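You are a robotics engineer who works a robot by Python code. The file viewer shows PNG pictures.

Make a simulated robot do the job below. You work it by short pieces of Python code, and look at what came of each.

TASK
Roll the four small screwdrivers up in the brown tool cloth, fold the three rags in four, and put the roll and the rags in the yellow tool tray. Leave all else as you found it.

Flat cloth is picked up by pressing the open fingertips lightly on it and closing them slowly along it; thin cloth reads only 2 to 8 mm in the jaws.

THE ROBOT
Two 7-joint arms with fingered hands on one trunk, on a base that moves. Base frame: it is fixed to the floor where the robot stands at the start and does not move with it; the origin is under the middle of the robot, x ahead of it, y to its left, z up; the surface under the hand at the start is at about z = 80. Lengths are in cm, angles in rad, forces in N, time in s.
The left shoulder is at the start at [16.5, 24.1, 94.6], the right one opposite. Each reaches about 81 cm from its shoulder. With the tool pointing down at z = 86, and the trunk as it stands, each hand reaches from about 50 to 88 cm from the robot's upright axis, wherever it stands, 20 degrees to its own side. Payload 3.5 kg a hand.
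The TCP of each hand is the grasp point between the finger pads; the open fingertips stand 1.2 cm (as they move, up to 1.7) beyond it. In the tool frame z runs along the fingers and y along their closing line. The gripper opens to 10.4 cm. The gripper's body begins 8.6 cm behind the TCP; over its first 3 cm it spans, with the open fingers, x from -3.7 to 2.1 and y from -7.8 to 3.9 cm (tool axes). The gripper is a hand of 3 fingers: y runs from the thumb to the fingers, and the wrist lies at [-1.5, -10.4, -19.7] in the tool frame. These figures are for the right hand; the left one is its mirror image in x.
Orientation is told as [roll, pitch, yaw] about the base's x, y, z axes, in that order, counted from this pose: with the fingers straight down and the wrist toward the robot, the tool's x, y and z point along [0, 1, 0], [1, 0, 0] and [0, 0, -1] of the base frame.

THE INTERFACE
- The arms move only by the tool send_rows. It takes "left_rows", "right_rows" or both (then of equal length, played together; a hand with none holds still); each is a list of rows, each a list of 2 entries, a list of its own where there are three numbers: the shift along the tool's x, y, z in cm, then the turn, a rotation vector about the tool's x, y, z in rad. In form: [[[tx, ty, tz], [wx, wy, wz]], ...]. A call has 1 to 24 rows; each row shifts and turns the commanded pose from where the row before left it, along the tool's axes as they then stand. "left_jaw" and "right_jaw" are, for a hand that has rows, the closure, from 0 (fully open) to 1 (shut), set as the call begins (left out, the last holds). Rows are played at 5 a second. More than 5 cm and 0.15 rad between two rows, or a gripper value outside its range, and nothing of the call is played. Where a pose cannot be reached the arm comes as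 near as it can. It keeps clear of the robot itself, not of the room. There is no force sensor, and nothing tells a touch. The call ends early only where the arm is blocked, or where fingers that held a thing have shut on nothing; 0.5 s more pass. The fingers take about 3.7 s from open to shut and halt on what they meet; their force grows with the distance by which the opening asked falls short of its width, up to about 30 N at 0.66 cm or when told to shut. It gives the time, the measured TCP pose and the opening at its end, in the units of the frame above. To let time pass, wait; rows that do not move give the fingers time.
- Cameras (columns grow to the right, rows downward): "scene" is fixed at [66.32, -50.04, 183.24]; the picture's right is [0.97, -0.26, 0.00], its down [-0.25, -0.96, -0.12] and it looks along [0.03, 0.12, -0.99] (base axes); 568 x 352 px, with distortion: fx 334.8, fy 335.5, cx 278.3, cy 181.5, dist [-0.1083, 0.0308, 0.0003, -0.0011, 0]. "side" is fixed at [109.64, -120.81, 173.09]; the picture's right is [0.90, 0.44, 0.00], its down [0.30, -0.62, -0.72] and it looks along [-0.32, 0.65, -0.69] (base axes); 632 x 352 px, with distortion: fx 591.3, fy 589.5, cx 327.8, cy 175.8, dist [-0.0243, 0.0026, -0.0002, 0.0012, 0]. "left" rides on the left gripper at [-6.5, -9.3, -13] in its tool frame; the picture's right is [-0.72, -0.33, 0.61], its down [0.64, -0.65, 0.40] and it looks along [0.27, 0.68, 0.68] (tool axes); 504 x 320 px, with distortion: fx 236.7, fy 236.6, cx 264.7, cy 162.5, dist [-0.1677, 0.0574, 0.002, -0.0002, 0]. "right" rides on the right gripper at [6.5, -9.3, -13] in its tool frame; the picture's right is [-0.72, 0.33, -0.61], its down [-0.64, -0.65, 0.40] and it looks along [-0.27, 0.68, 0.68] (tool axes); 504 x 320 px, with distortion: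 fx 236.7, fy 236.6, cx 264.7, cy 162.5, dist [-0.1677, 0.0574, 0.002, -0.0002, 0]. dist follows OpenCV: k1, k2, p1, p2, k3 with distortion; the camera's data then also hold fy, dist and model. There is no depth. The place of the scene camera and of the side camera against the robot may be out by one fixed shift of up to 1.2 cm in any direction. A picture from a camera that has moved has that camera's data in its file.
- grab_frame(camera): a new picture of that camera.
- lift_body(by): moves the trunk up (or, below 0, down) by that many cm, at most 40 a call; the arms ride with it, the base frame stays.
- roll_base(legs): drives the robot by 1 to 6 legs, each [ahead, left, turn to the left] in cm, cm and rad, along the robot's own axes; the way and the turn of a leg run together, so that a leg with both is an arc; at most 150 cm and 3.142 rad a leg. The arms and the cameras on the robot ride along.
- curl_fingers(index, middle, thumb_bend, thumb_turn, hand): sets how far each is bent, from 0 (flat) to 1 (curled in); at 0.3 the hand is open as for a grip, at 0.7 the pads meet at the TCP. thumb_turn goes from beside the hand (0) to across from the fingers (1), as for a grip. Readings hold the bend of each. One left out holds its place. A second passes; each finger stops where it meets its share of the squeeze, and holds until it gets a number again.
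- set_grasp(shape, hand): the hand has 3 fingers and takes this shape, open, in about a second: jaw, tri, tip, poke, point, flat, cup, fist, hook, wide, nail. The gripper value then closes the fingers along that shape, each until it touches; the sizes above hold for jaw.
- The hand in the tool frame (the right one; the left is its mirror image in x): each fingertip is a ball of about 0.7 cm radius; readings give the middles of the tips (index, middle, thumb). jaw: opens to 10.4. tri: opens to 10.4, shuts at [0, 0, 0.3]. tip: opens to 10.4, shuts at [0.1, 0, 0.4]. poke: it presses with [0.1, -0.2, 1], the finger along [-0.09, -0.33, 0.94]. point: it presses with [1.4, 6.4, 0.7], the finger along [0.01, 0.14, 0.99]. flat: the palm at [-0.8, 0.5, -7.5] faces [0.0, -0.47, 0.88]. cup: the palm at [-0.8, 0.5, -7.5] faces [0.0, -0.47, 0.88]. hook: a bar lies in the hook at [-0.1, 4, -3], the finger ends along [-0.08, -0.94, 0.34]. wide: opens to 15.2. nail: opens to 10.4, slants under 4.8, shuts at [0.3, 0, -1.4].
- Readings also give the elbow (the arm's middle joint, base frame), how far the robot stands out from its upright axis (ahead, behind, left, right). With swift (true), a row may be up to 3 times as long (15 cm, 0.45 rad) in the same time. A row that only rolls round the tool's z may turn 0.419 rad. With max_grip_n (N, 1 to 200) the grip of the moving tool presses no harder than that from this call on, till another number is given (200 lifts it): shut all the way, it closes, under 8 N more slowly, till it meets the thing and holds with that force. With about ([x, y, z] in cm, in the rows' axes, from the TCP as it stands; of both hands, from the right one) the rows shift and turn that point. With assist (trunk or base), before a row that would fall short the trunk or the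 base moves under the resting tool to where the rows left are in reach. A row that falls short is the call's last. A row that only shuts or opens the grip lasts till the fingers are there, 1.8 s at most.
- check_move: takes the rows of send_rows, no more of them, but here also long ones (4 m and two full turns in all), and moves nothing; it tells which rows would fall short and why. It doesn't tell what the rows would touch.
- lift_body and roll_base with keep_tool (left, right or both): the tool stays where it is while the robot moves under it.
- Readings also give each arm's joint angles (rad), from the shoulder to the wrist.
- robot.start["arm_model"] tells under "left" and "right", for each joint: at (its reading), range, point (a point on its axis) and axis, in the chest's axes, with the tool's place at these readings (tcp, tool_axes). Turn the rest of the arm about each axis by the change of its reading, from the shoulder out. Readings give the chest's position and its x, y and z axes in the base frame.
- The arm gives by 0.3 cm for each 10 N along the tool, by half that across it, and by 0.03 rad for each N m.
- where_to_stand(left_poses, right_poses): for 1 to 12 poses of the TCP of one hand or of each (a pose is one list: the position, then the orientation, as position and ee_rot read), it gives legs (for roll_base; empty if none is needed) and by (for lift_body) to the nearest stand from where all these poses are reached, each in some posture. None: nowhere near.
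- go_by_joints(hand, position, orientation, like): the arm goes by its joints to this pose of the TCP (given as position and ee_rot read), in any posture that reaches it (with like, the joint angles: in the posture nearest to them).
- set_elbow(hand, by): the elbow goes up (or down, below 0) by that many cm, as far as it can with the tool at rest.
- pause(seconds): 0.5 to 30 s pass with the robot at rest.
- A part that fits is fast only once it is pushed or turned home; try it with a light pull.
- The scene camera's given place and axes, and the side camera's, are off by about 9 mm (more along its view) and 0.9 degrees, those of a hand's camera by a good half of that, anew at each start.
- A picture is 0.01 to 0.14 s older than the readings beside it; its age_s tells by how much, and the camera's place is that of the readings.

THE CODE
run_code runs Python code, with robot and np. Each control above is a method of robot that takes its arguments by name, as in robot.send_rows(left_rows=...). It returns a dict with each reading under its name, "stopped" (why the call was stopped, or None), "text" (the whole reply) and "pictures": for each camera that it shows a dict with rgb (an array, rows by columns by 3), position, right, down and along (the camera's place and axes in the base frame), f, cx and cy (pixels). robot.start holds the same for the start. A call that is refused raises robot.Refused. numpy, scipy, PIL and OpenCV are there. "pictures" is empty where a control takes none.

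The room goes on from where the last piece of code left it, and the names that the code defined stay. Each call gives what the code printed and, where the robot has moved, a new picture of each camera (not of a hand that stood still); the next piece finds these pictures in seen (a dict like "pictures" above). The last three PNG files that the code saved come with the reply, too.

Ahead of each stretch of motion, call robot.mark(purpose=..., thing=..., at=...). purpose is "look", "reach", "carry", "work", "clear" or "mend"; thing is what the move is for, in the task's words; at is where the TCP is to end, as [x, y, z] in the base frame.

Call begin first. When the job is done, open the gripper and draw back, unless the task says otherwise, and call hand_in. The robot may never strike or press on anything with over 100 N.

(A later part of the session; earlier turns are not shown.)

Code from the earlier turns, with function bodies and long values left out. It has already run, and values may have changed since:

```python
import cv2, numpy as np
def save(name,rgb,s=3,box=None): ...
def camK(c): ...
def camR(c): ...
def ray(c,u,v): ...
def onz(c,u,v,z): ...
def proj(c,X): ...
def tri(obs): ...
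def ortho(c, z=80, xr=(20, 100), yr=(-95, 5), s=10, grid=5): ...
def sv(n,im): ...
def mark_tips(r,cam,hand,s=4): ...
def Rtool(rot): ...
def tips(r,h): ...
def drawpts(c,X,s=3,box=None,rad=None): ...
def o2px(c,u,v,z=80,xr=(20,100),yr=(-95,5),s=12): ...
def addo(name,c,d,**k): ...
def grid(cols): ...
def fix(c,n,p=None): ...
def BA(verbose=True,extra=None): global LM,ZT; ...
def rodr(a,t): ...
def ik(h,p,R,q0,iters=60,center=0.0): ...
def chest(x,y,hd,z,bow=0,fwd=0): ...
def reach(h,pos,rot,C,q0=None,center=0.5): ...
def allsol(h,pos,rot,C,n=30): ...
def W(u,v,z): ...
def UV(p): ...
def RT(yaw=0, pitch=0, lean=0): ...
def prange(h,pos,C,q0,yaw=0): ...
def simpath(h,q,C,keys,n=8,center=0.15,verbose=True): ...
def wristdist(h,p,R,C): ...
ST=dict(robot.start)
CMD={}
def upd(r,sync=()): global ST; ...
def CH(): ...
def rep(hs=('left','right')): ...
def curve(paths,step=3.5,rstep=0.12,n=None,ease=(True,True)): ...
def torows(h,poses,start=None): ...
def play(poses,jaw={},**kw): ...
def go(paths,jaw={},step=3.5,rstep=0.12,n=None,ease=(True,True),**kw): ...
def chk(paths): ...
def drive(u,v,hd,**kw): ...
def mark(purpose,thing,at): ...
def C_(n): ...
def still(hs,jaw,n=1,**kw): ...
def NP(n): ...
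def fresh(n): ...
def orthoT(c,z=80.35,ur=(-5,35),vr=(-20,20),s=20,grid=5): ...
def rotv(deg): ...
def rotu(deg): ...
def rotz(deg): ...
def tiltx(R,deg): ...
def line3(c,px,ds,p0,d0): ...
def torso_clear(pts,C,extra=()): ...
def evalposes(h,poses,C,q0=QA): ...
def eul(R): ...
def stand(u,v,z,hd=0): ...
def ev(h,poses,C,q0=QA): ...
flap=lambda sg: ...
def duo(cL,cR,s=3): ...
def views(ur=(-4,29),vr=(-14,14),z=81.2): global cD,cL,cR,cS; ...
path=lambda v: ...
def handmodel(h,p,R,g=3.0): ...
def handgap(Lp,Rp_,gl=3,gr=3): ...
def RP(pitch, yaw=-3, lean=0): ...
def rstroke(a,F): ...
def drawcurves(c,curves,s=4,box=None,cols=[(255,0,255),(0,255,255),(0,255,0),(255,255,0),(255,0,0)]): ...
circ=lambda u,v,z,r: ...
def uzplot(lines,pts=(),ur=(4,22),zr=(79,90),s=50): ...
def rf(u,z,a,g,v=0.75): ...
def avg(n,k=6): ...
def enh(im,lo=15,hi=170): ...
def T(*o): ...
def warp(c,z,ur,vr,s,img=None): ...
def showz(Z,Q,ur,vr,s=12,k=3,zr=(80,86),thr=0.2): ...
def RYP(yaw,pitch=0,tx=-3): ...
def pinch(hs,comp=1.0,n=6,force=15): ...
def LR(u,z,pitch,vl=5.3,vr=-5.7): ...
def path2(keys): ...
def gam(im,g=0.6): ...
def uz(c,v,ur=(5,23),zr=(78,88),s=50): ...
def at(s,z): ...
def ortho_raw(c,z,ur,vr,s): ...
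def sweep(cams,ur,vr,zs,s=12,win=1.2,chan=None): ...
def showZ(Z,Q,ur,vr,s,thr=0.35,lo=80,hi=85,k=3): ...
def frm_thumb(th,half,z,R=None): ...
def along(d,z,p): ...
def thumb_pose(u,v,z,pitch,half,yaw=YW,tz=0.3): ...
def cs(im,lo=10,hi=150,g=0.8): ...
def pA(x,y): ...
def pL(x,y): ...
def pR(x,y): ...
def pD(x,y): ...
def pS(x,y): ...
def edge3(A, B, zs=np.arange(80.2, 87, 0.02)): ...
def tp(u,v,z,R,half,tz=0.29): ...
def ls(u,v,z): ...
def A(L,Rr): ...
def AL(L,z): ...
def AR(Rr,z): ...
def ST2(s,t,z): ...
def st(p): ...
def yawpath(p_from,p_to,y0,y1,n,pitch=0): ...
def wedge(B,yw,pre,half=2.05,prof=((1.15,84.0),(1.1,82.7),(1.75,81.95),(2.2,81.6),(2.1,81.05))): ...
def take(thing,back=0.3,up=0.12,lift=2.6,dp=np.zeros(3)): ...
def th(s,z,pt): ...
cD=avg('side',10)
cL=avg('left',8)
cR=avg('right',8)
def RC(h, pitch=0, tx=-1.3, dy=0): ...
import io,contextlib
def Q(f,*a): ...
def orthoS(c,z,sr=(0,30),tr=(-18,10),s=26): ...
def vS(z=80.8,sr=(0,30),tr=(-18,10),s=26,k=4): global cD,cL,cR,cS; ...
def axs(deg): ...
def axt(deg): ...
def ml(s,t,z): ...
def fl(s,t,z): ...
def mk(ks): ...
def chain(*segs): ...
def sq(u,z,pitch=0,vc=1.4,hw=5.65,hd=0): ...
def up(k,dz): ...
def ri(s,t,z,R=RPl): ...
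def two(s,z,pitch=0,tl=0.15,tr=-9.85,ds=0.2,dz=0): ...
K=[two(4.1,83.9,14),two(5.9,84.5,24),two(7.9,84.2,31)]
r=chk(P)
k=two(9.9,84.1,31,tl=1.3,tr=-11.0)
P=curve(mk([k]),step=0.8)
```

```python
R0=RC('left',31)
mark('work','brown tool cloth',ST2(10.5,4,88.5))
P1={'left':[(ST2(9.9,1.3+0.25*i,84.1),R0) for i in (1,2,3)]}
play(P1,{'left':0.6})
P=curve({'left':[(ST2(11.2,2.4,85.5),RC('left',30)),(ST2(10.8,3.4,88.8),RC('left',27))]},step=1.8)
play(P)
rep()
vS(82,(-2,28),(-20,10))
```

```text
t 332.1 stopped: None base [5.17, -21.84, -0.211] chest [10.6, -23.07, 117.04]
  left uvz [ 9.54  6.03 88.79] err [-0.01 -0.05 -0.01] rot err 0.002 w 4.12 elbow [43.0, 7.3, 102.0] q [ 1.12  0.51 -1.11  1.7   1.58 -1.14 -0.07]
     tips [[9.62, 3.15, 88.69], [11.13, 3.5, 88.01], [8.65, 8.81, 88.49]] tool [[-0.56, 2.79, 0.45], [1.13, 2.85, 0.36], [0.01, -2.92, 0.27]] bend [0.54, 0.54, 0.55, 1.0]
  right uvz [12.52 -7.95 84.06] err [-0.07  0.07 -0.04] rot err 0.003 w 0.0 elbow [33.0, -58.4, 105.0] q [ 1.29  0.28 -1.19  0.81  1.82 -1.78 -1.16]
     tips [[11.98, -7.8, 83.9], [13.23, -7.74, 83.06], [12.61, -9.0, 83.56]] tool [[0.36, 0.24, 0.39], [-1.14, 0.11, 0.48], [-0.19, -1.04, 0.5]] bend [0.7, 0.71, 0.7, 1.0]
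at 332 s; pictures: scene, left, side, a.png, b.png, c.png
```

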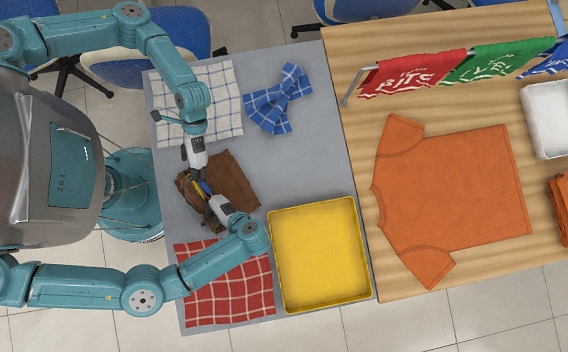

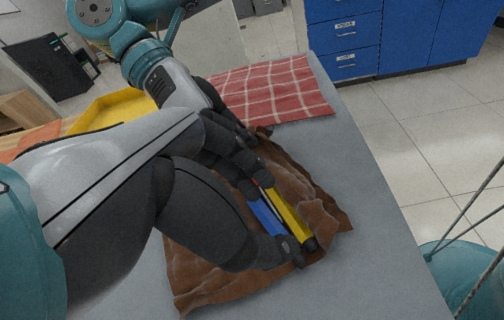

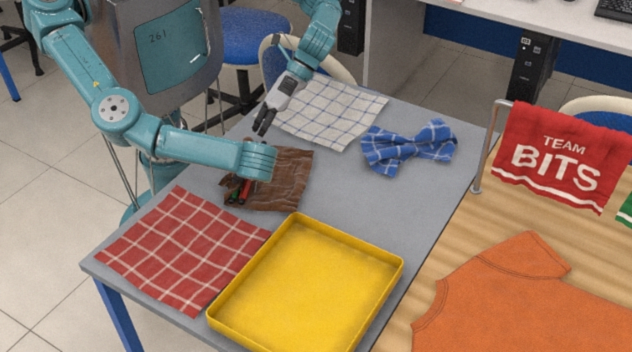

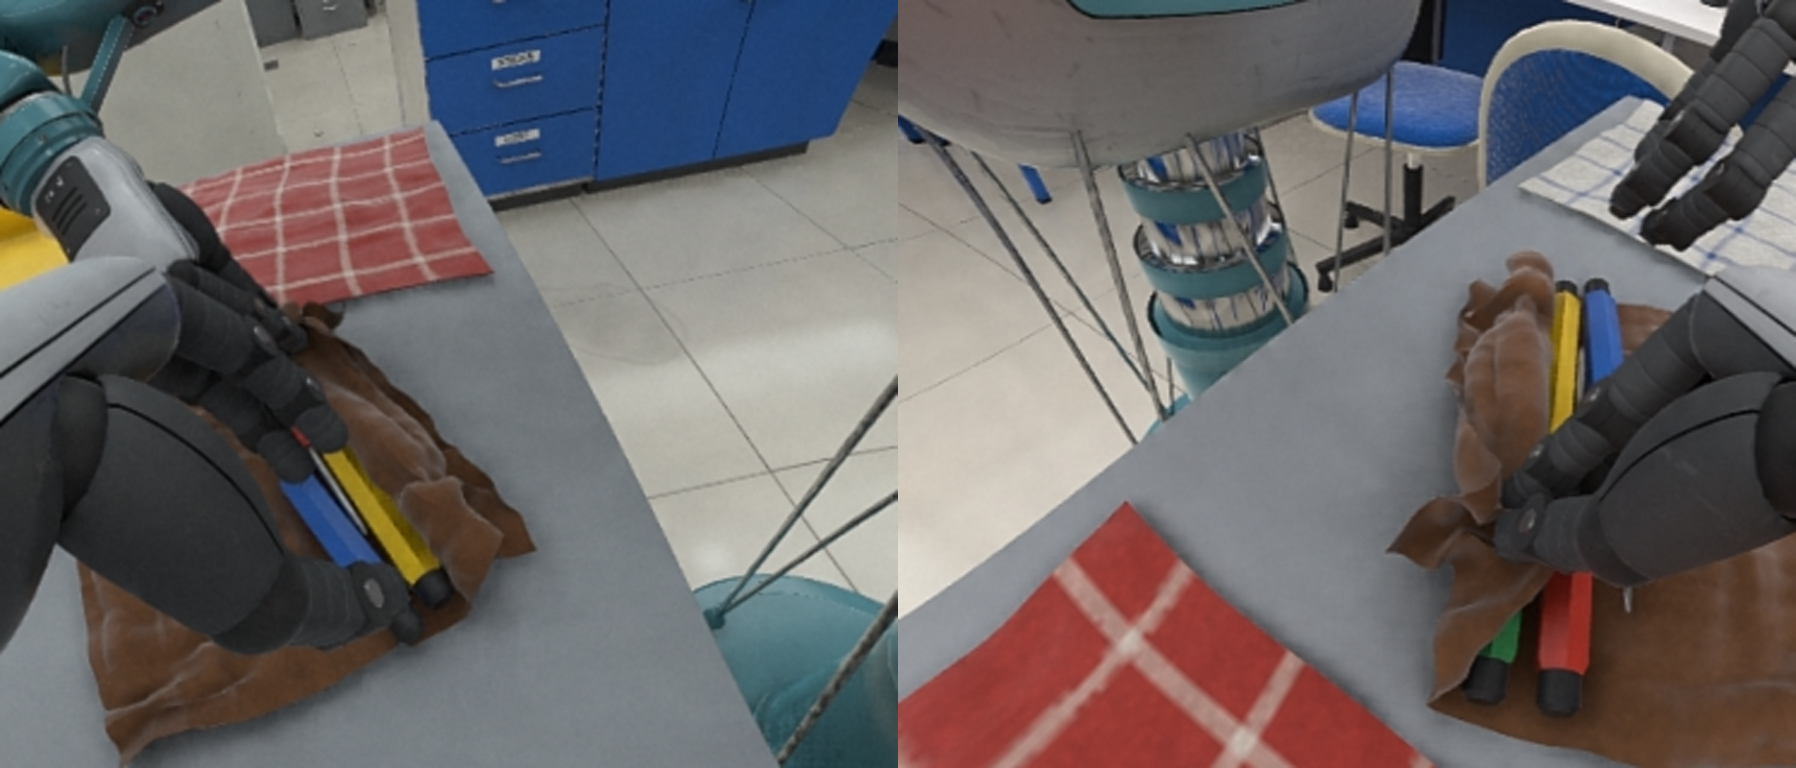

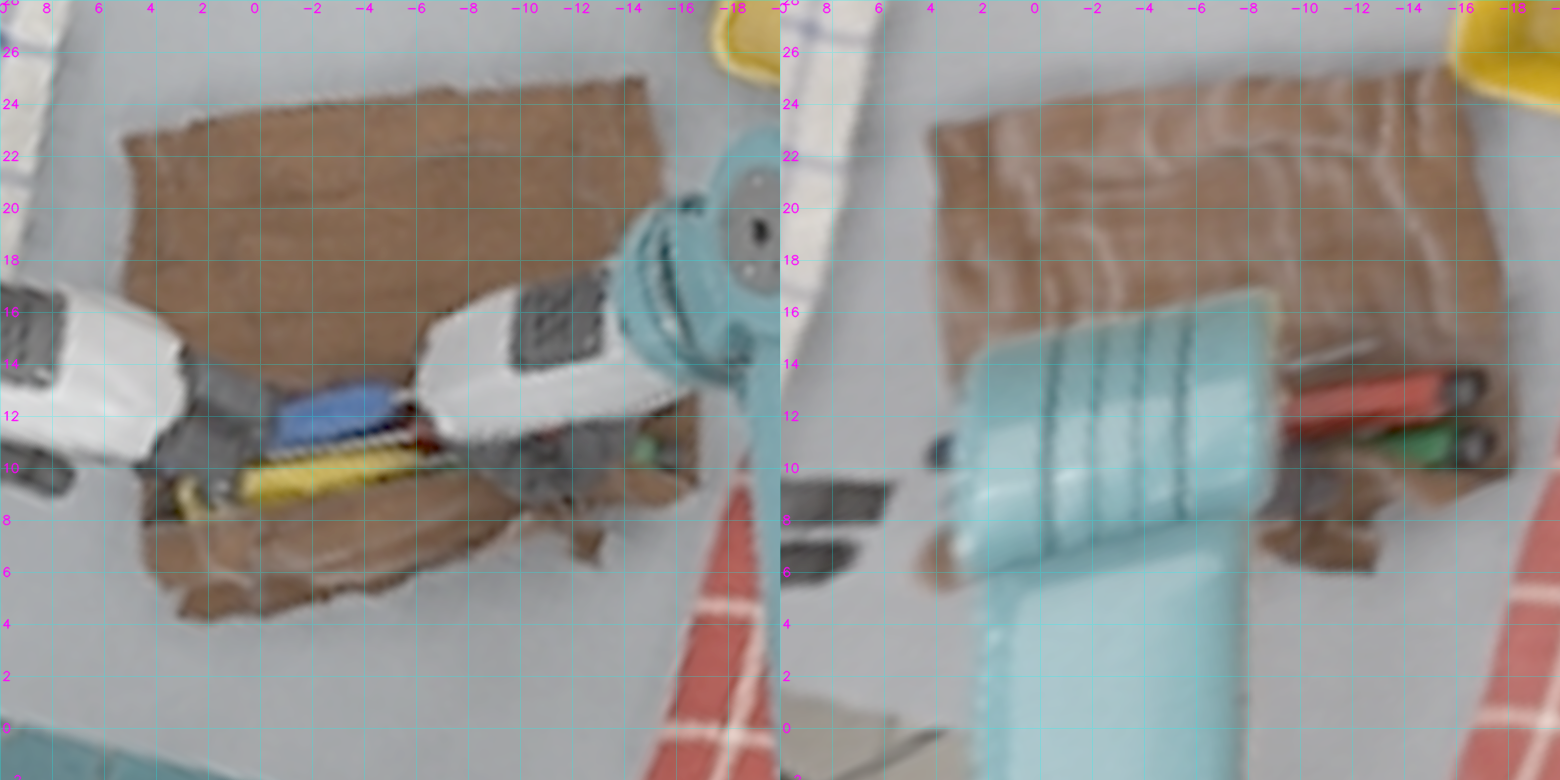

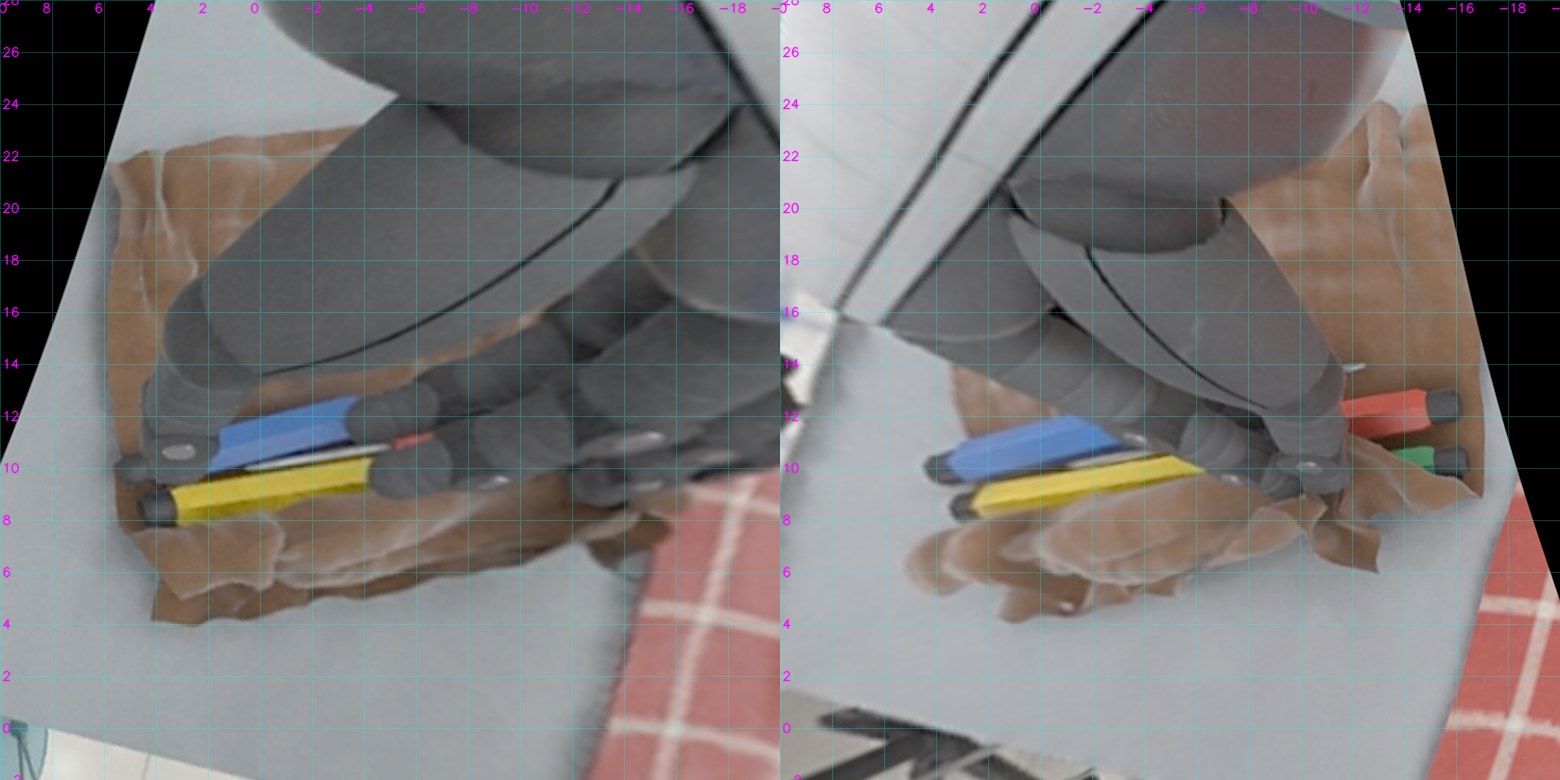

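```python
save('a.png',cs(cL['rgb'],10,190,0.7),8,(230,115,370,275))
save('b.png',cs(cR['rgb'],10,190,0.7),8,(190,90,320,250))
```

```text
at 332 s; pictures: a.png, b.png
```

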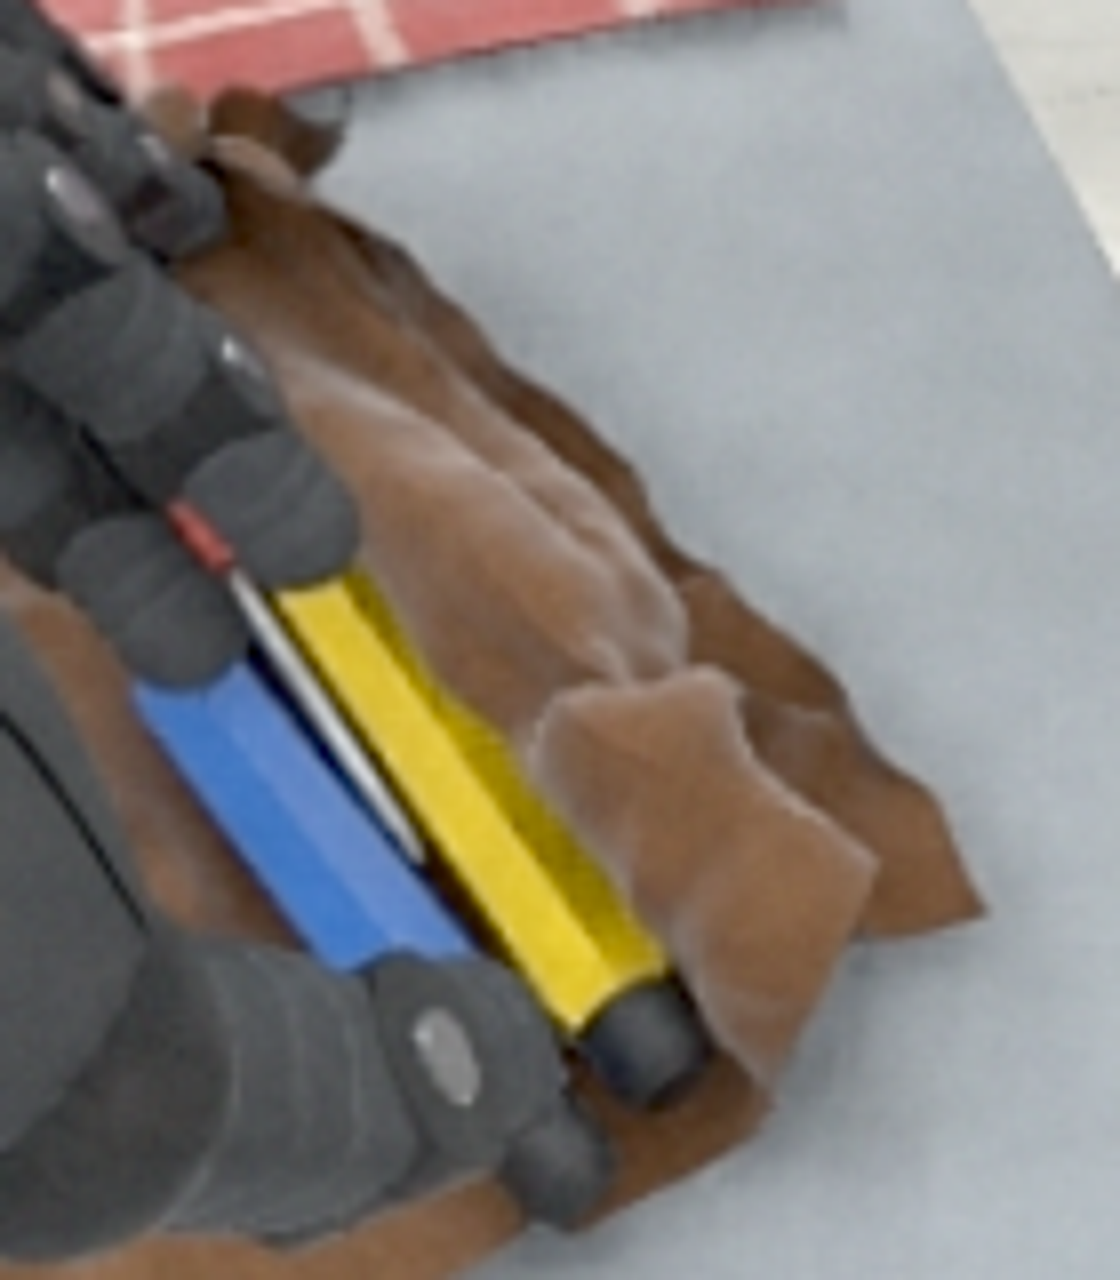

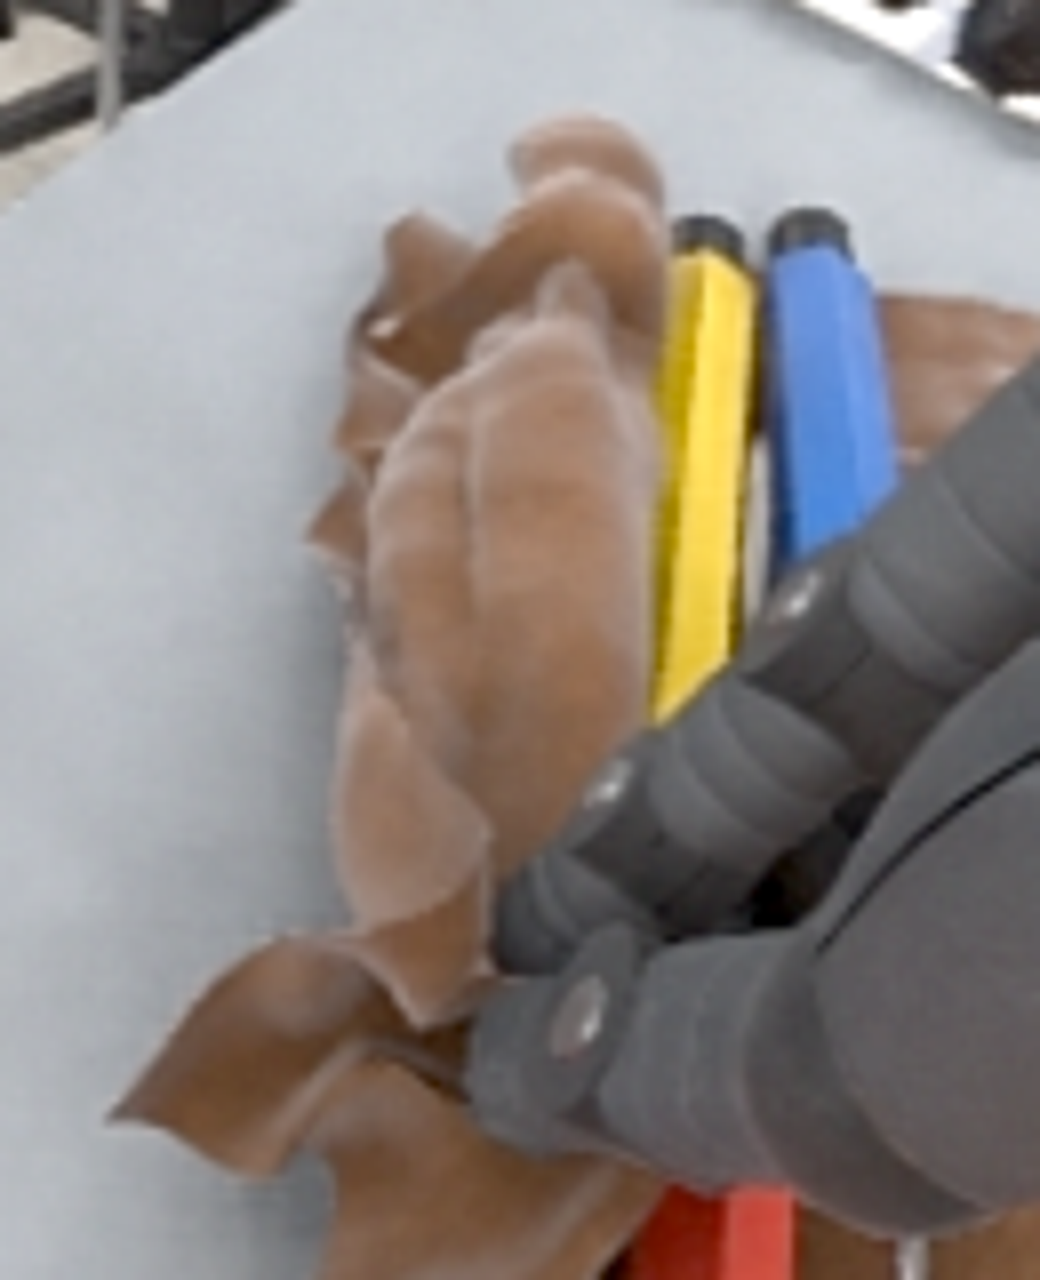

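```python
Lz=lambda x,y:(cL,230+(x+.5)/8-.5,115+(y+.5)/8-.5)
Rz=lambda x,y:(cR,190+(x+.5)/8-.5,90+(y+.5)/8-.5)
for a,b in [((985,912),(415,212)),((715,570),(307,540)),((878,862),(508,160)),((845,700),(365,320)),((800,715),(378,328))]:
    X,e=tri((Lz(*a),Rz(*b)));print(st(X).round(2),e)
Lp=[(985,912),(935,795),(880,760),(845,700),(780,630),(715,570),(670,540),(630,465),(565,410),(500,360),(455,305),(405,250),(350,220),(310,195)]
Rp=[(415,212),(385,240),(380,300),(355,345),(335,445),(355,475),(307,540),(345,585),(352,650),(338,740),(333,830),(350,900),(370,925)]
with contextlib.redirect_stdout(io.StringIO()): E=edge3([Lz(*a) for a in Lp],[Rz(*b) for b in Rp])
for X in E: print(st(X).round(1))
for z in (80.4,81,82,83,84):
    print(z,[st(onz(*Lz(*a),z)).round(1)[:2].tolist() for a in Lp[::2]])
```

```text
[ 3.7   3.54 80.44] [0.02, 0.02]
[ 4.29 -3.24 79.81] [0.18, 0.18]
[ 5.11  3.15 82.24] [0.09, 0.09]
[ 3.94  0.23 80.89] [0.08, 0.08]
[ 4.37  0.11 80.86] [0.11, 0.11]
[ 3.6  3.5 80.3]
[ 3.6  2.1 81. ]
[ 3.9  1.3 81. ]
[ 4.3  1.  82.3]
[ 4.2 -0.9 81.4]
[ 4.5 -2.3 81.3]
[ 4.9 -3.  81.3]
[ 5.  -3.8 82.3]
[ 5.4 -5.4 82.1]
[ 6.  -6.3 82.7]
[ 6.3 -7.1 83.3]
[ 6.6 -8.  83.8]
[ 7.  -9.7 83.3]
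[  7.4 -10.5  83.4]
80.4 [[3.7, 3.5], [3.7, 1.0], [3.9, -1.5], [4.6, -3.7], [4.9, -6.8], [5.6, -9.9], [6.5, -12.9]]
81 [[3.8, 3.8], [3.9, 1.3], [4.1, -1.1], [4.8, -3.3], [5.1, -6.3], [5.8, -9.3], [6.6, -12.3]]
82 [[4.2, 4.2], [4.2, 1.8], [4.4, -0.5], [5.0, -2.5], [5.4, -5.5], [6.0, -8.3], [6.8, -11.1]]
83 [[4.5, 4.6], [4.5, 2.3], [4.7, 0.1], [5.3, -1.8], [5.6, -4.6], [6.2, -7.4], [7.0, -10.0]]
84 [[4.8, 5.0], [4.8, 2.8], [5.0, 0.7], [5.6, -1.1], [5.9, -3.8], [6.4, -6.4], [7.2, -8.9]]
at 332 s; pictures: none, as the robot has not moved
```

```python
def TB(s,t,z,R,g=5.0): return (ST2(s,t,z)-R@np.array([0,-g,0.25]),R)
for yaw in (-45,-30,-15,0,15,30,45):
  for tx in (-10,-25):
    R=rotz(15+yaw)@RYP(0,0,tx)
    out=[]
    for g in (3,5):
        k=TB(6.5,-5.2,81,R,g);out.append(handgap(k,CMD['right'],g,0.7))
    print(yaw,tx,out)
```

```text
-45 -10 [(-0.8, 3, 0), (-0.8, 9, 5)]
-45 -25 [(-0.9, 3, 3), (-0.7, 6, 9)]
-30 -10 [(-0.8, 5, 3), (-0.7, 9, 5)]
-30 -25 [(-1.0, 3, 3), (-1.1, 4, 6)]
-15 -10 [(-0.4, 5, 5), (-0.7, 5, 6)]
-15 -25 [(-0.5, 5, 5), (-1.1, 3, 6)]
0 -10 [(0.5, 5, 6), (0.8, 9, 5)]
0 -25 [(0.1, 5, 5), (0.7, 5, 9)]
15 -10 [(2.0, 9, 5), (1.8, 9, 5)]
15 -25 [(1.2, 5, 5), (2.4, 5, 9)]
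30 -10 [(2.6, 9, 5), (2.8, 9, 5)]
30 -25 [(2.4, 5, 5), (3.2, 9, 5)]
45 -10 [(3.2, 9, 5), (2.6, 13, 8)]
45 -25 [(3.4, 7, 0), (3.2, 8, 3)]
at 332 s; pictures: none, as the robot has not moved
```

```python
q0=np.array(ST['left_joint angles']);C_=CH()
print([ (np.round(j['range'],2).tolist()) for j in robot.start['arm_model']['left']['joints']] if 'joints' in robot.start['arm_model']['left'] else robot.start['arm_model']['left'].keys())
for yaw in (0,15,30):
  for tx in (-10,-25):
    R=rotz(15+yaw)@RYP(0,0,tx);Rm=rotz(15-45)@RYP(0,0,0)
    print(yaw,tx)
    ks=[('mid',)+TB(3,2,89,Rm),('above',)+TB(2.8,-5.3,86,R),('low',)+TB(3.2,-5.3,81,R),('base',)+TB(6.6,-5,81,R)]
    simpath('left',q0,C_,ks)
```

```text
dict_keys(['at', 'range', 'point', 'axis', 'slides', 'tcp', 'tool_axes'])
0 -10
   left mid err 0.00 mg 0.42 [ 1.43  0.2  -1.59  2.07  0.64 -1.56  1.44] elbow [  7.1   33.32 107.9 ]
   left above err 0.00 mg 0.14 [ 1.62 -0.27 -1.88  1.62  0.84 -1.86  2.3 ] elbow [  4.75  19.83 112.67]
   left low err 0.00 mg 0.13 [ 1.38 -0.23 -1.85  1.53  0.58 -1.88  2.19] elbow [  3.5   20.91 106.2 ]
   left base err 0.00 mg 0.13 [ 1.34 -0.16 -1.78  1.51  0.49 -1.85  2.08] elbow [  3.99  23.   105.14]
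0 -25
   left mid err 0.00 mg 0.42 [ 1.43  0.2  -1.59  2.07  0.64 -1.56  1.44] elbow [  7.1   33.32 107.9 ]
   left above err 1.26 mg 0.02 [ 1.64 -0.38 -2.02  1.6   0.78 -1.99  2.42] elbow [  3.13  16.95 113.2 ]
   left low err 1.14 mg 0.02 [ 1.4  -0.36 -2.02  1.49  0.51 -1.99  2.31] elbow [  1.78  17.59 106.78]
   left base err 1.58 mg 0.02 [ 1.03 -0.2  -1.64  1.49 -0.15 -1.99  1.81] elbow [-0.91 22.42 97.98]
15 -10
   left mid err 0.00 mg 0.42 [ 1.43  0.2  -1.59  2.07  0.64 -1.56  1.44] elbow [  7.1   33.32 107.9 ]
   left above err 0.00 mg 0.05 [ 1.67 -0.35 -1.93  1.5   1.06 -1.91  2.51] elbow [  3.68  17.65 114.01]
   left low err 0.00 mg 0.05 [ 1.44 -0.32 -1.91  1.41  0.81 -1.94  2.43] elbow [  2.81  18.48 107.93]
   left base err 0.00 mg 0.07 [ 1.43 -0.26 -1.87  1.39  0.75 -1.9   2.34] elbow [  3.7   20.24 107.63]
15 -25
   left mid err 0.00 mg 0.42 [ 1.43  0.2  -1.59  2.07  0.64 -1.56  1.44] elbow [  7.1   33.32 107.9 ]
   left above err 5.88 mg 0.02 [ 1.68 -0.38 -2.05  1.43  1.04 -1.99  2.58] elbow [  3.25  16.98 114.03]
   left low err 5.83 mg 0.02 [ 1.46 -0.38 -2.08  1.31  0.81 -1.99  2.51] elbow [  2.    17.16 108.1 ]
   left base err 4.58 mg 0.02 [ 1.46 -0.38 -2.05  1.3   0.74 -1.99  2.43] elbow [  2.01  17.12 108.2 ]
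30 -10
   left mid err 0.00 mg 0.42 [ 1.43  0.2  -1.59  2.07  0.64 -1.56  1.44] elbow [  7.1   33.32 107.9 ]
   left above err 1.11 mg 0.02 [ 1.65 -0.38 -1.92  1.37  1.21 -1.99  2.67] elbow [  3.11  16.85 113.6 ]
   left low err 1.03 mg 0.02 [ 1.45 -0.38 -1.92  1.27  1.   -1.99  2.61] elbow [  2.01  16.98 108.46]
   left base err 0.19 mg 0.02 [ 1.47 -0.34 -1.91  1.25  0.96 -1.95  2.54] elbow [  2.82  18.07 108.74]
30 -25
   left mid err 0.00 mg 0.42 [ 1.43  0.2  -1.59  2.07  0.64 -1.56  1.44] elbow [  7.1   33.32 107.9 ]
   left above err 9.53 mg 0.02 [ 1.69 -0.38 -2.09  1.25  1.28 -1.99  2.72] elbow [  3.3   17.02 114.31]
   left low err 9.61 mg 0.02 [ 1.47 -0.38 -2.11  1.13  1.05 -1.99  2.66] elbow [  2.12  17.19 108.37]
   left base err 9.16 mg 0.02 [ 1.46 -0.38 -2.08  1.09  0.96 -1.99  2.56] elbow [  2.05  17.16 108.26]
at 332 s; pictures: none, as the robot has not moved
```

```python
def FB(s,t,z,R,g=5.0,h='left'): return (ST2(s,t,z)-R@np.array([0.28 if h=='left' else -0.28,g,0.38]),R)
for tx in (5,15,25):
  for pit in (-15,-5,5):
    R=RC('left',pit,tx,8);k=FB(6.0,-6.3,81.1,R)
    print(tx,pit,handgap(k,CMD['right'],5,0.7),end=' ')
    q,res=simpath('left',q0,C_,[('x',)+k],verbose=False);print(res,q.round(2))
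```

```text
5 -15 (2.5, 4, 0) [(np.float64(2.6890082317980527e-06), np.float64(0.5300618896781555))] [ 1.19  0.2  -1.59  1.97  0.48 -1.38  0.66]
5 -5 (2.3, 4, 0) [(np.float64(2.5021649893754117e-06), np.float64(0.5766323462907357))] [ 1.17  0.26 -1.51  1.93  0.66 -1.25  0.6 ]
5 5 (1.8, 6, 3) [(np.float64(2.2804332188111965e-06), np.float64(0.6416254646681265))] [ 1.15  0.31 -1.43  1.87  0.85 -1.14  0.5 ]
15 -15 (2.2, 4, 0) [(np.float64(1.346109857442449e-05), np.float64(0.4704311347798639))] [ 1.38  0.07 -1.68  1.84  0.74 -1.43  0.74]
15 -5 (1.8, 6, 3) [(np.float64(7.657009695401491e-06), np.float64(0.5475951272550502))] [ 1.35  0.15 -1.6   1.81  0.89 -1.32  0.63]
15 5 (1.2, 6, 3) [(np.float64(3.966990458960163e-06), np.float64(0.6050843866107881))] [ 1.31  0.2  -1.52  1.74  1.05 -1.22  0.5 ]
25 -15 (1.9, 6, 0) [(np.float64(2.139679899739434e-05), np.float64(0.33928025069899287))] [ 1.5  -0.06 -1.73  1.67  0.99 -1.47  0.73]
25 -5 (1.3, 6, 0) [(np.float64(1.4037613653015041e-05), np.float64(0.41978531204506736))] [ 1.47  0.02 -1.66  1.63  1.11 -1.37  0.6 ]
25 5 (0.8, 6, 0) [(np.float64(9.77177073223093e-06), np.float64(0.47939153284858105))] [ 1.43  0.08 -1.59  1.56  1.26 -1.3   0.45]
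at 332 s; pictures: none, as the robot has not moved
```

```python
R=RC('left',-8,20,8)
ks=[FB(5.0,-2.5,88.3,RC('left',8,10,5)),FB(3.3,-6.4,85,R),FB(3.5,-6.6,81.7,R)]
ks2=[FB(4.4,-6.6,81.15,R),FB(5.9,-6.2,81.15,R),FB(5.8,-4,81.15,R),FB(5.6,-2,81.15,R)]
P=chain(({'left':ks},dict(step=2.2,ease=(True,False))),({'left':ks2},dict(step=0.8,ease=(False,True))))
print(len(P['left']),min(handgap(k,CMD['right'],5,0.7) for k in P['left']))
r=chk(P)
if 'every row' in r['text']:
    mark('work','brown tool cloth',P['left'][-1][0])
    play(P,{'left':0.17})
    rep()
    print([st(t).round(2) for t in tips(ST,'left')])
    vS(82,(-2,28),(-20,10))
```

```text
19 (2.0, 6, 3)
every row is in reach
left fingertips at the last pose, as now bent (base frame): [[40.6, -34.9, 81.7], [42.2, -34.3, 81.9], [39.2, -29.7, 83.8]]
t 336.3 stopped: None base [5.17, -21.84, -0.211] chest [10.58, -23.08, 117.1]
  left uvz [ 3.6   3.47 83.1 ] err [-0.02 -0.03 -0.06] rot err 0.005 w 8.67 elbow [45.2, -3.0, 104.8] q [ 1.32  0.19 -1.58  1.92  0.88 -1.48  0.65]
     tips [[5.13, -0.84, 80.98], [6.68, -0.32, 81.12], [1.53, 7.88, 84.58]] tool [[-0.55, 5.0, 0.36], [1.09, 5.14, 0.4], [0.01, -5.08, 0.28]] bend [0.37, 0.37, 0.37, 0.98]
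  right uvz [12.52 -7.96 84.06] err [-0.07  0.06 -0.04] rot err 0.003 w 0.0 elbow [33.0, -58.3, 105.1] q [ 1.29  0.28 -1.19  0.81  1.82 -1.78 -1.16]
     tips [[11.98, -7.81, 83.9], [13.23, -7.75, 83.06], [12.61, -9.01, 83.56]] tool [[0.36, 0.24, 0.39], [-1.14, 0.11, 0.48], [-0.19, -1.04, 0.5]] bend [0.7, 0.71, 0.7, 1.0]
[array([ 4.74, -2.14, 80.98]), array([ 6.37, -2.03, 81.12]), array([ 3.52,  7.21, 84.58])]
at 336 s; pictures: scene, left, side, a.png, b.png, c.png
```

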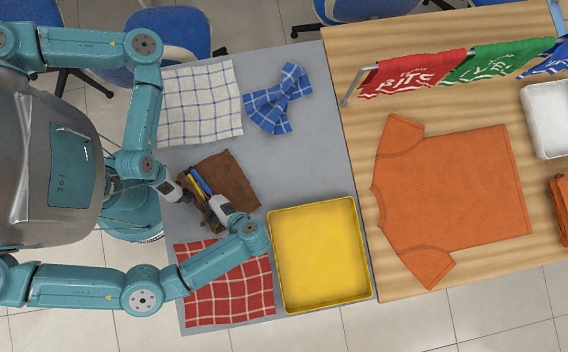

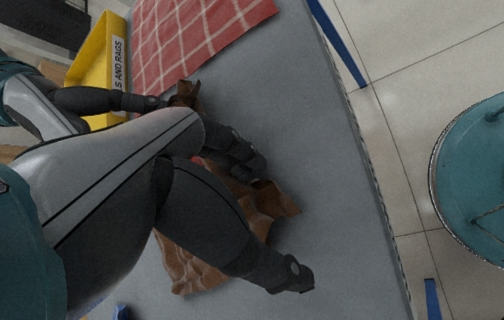

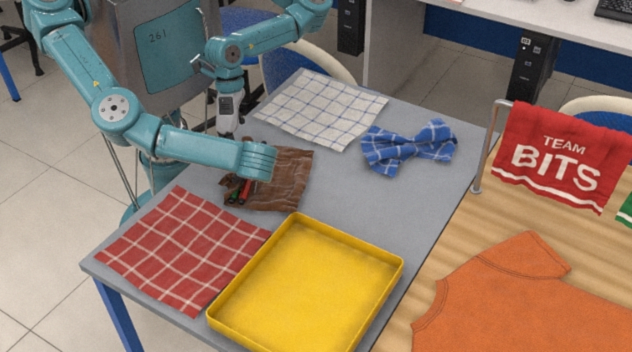

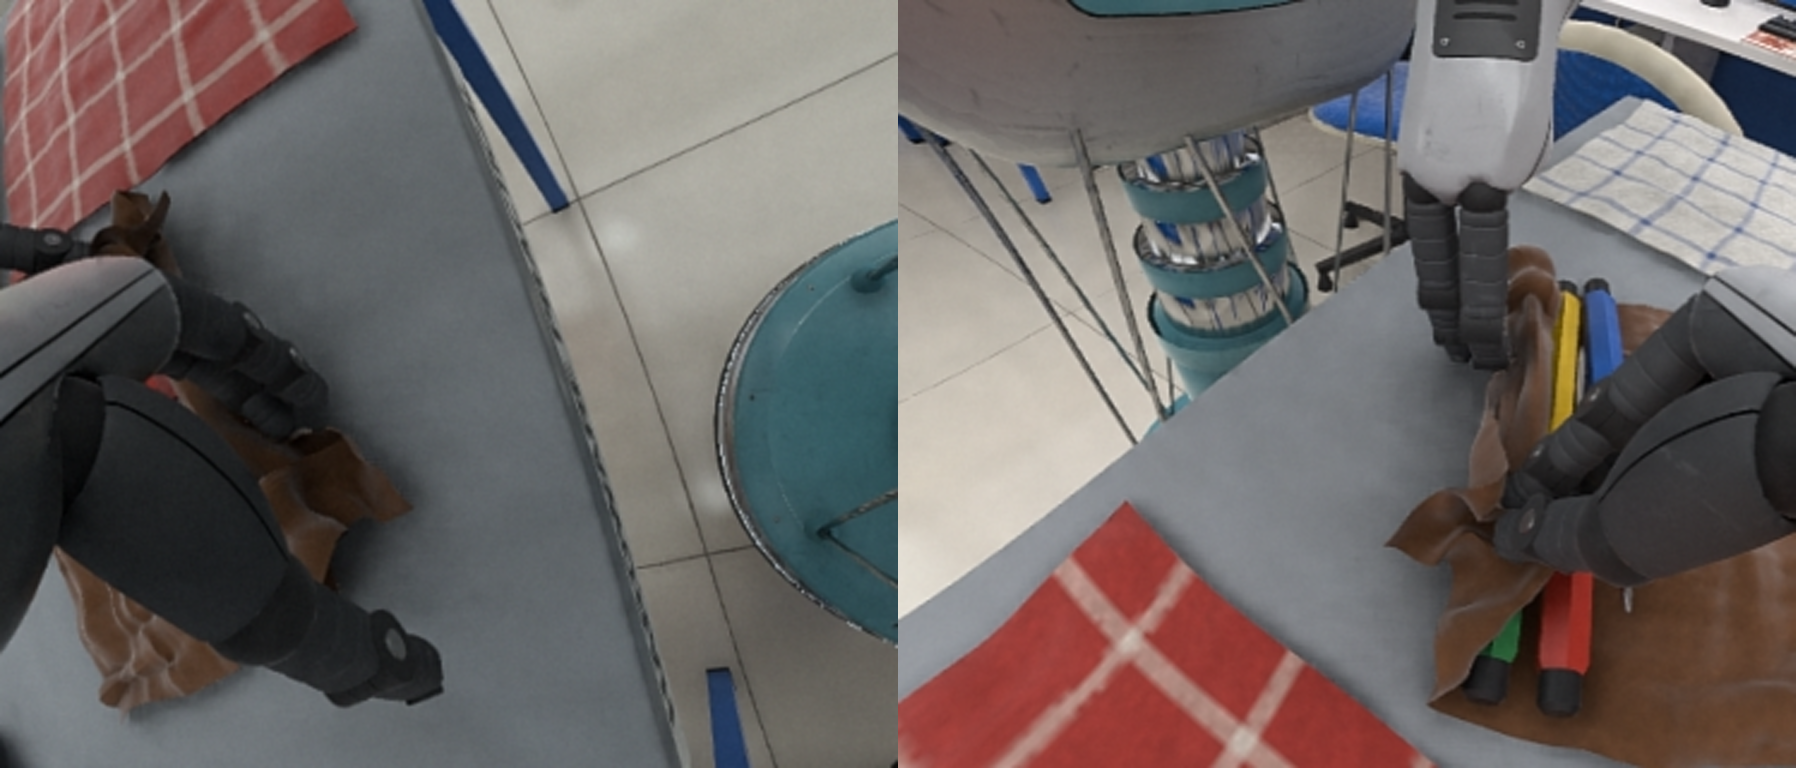

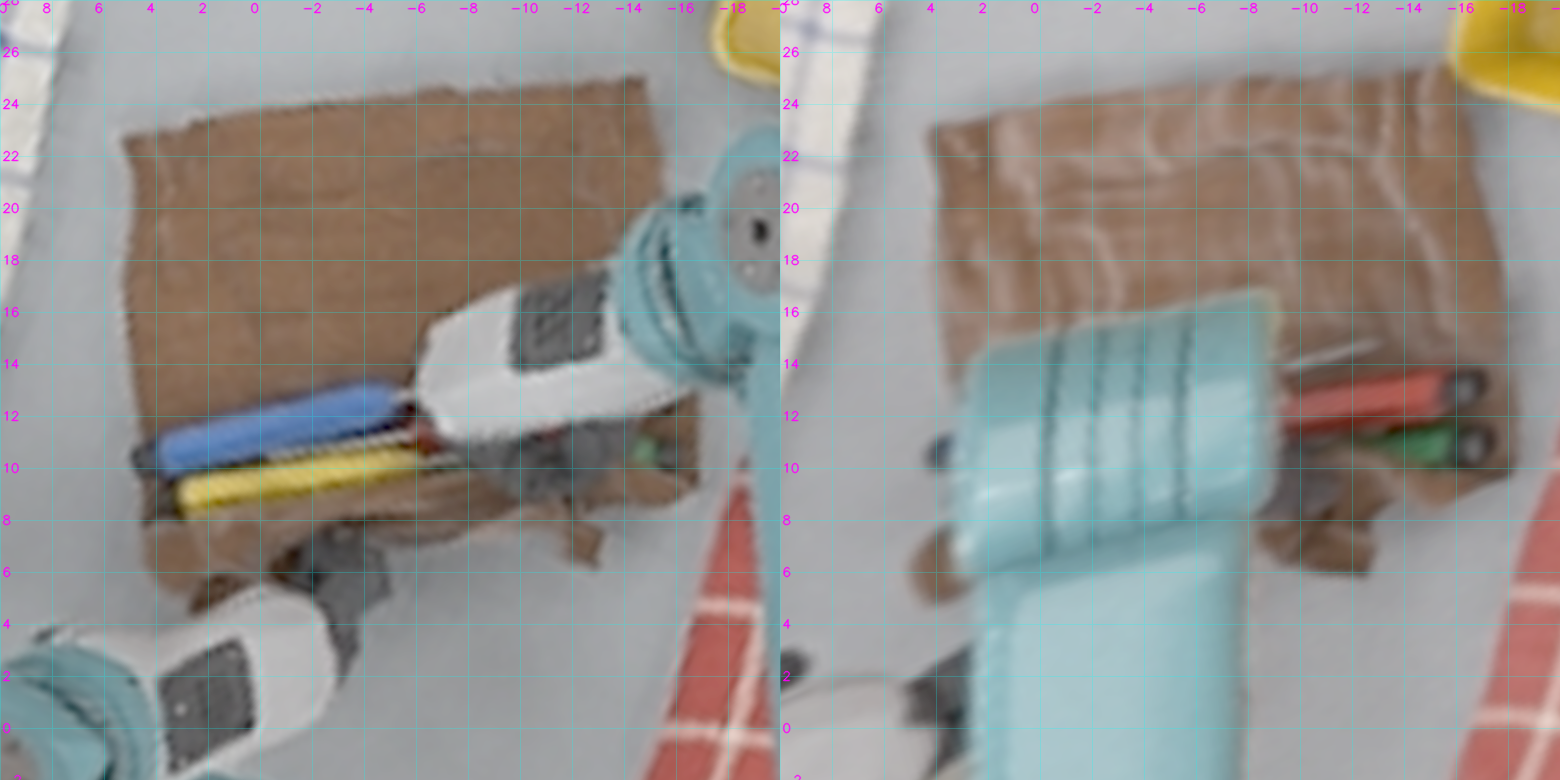

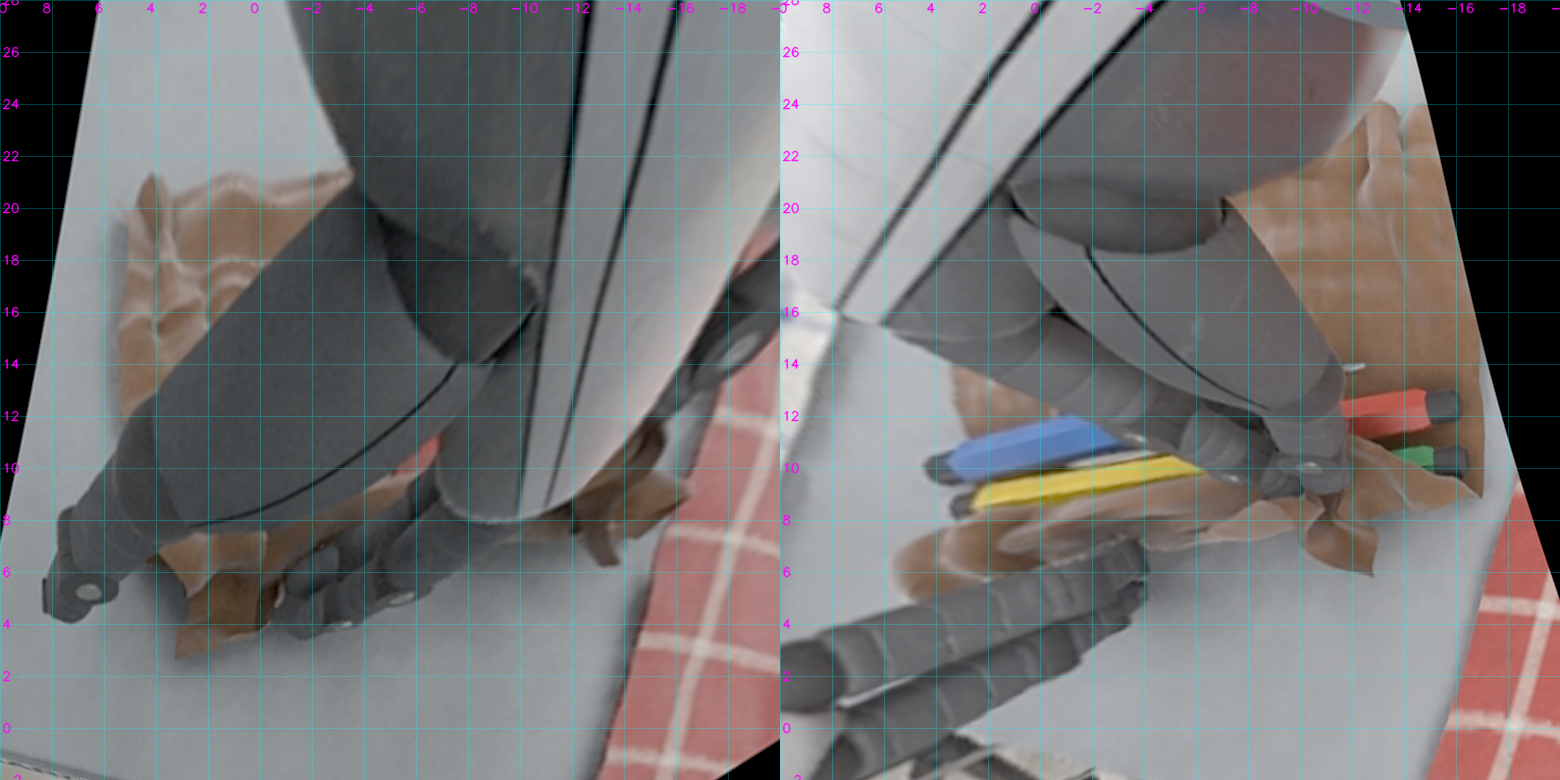

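```python
save('a.png',cs(cL['rgb'],5,140,0.6),9,(180,140,320,260))
save('b.png',cs(cR['rgb'],10,170,0.7),8,(190,90,320,250))
```

```text
at 336 s; pictures: a.png, b.png
```

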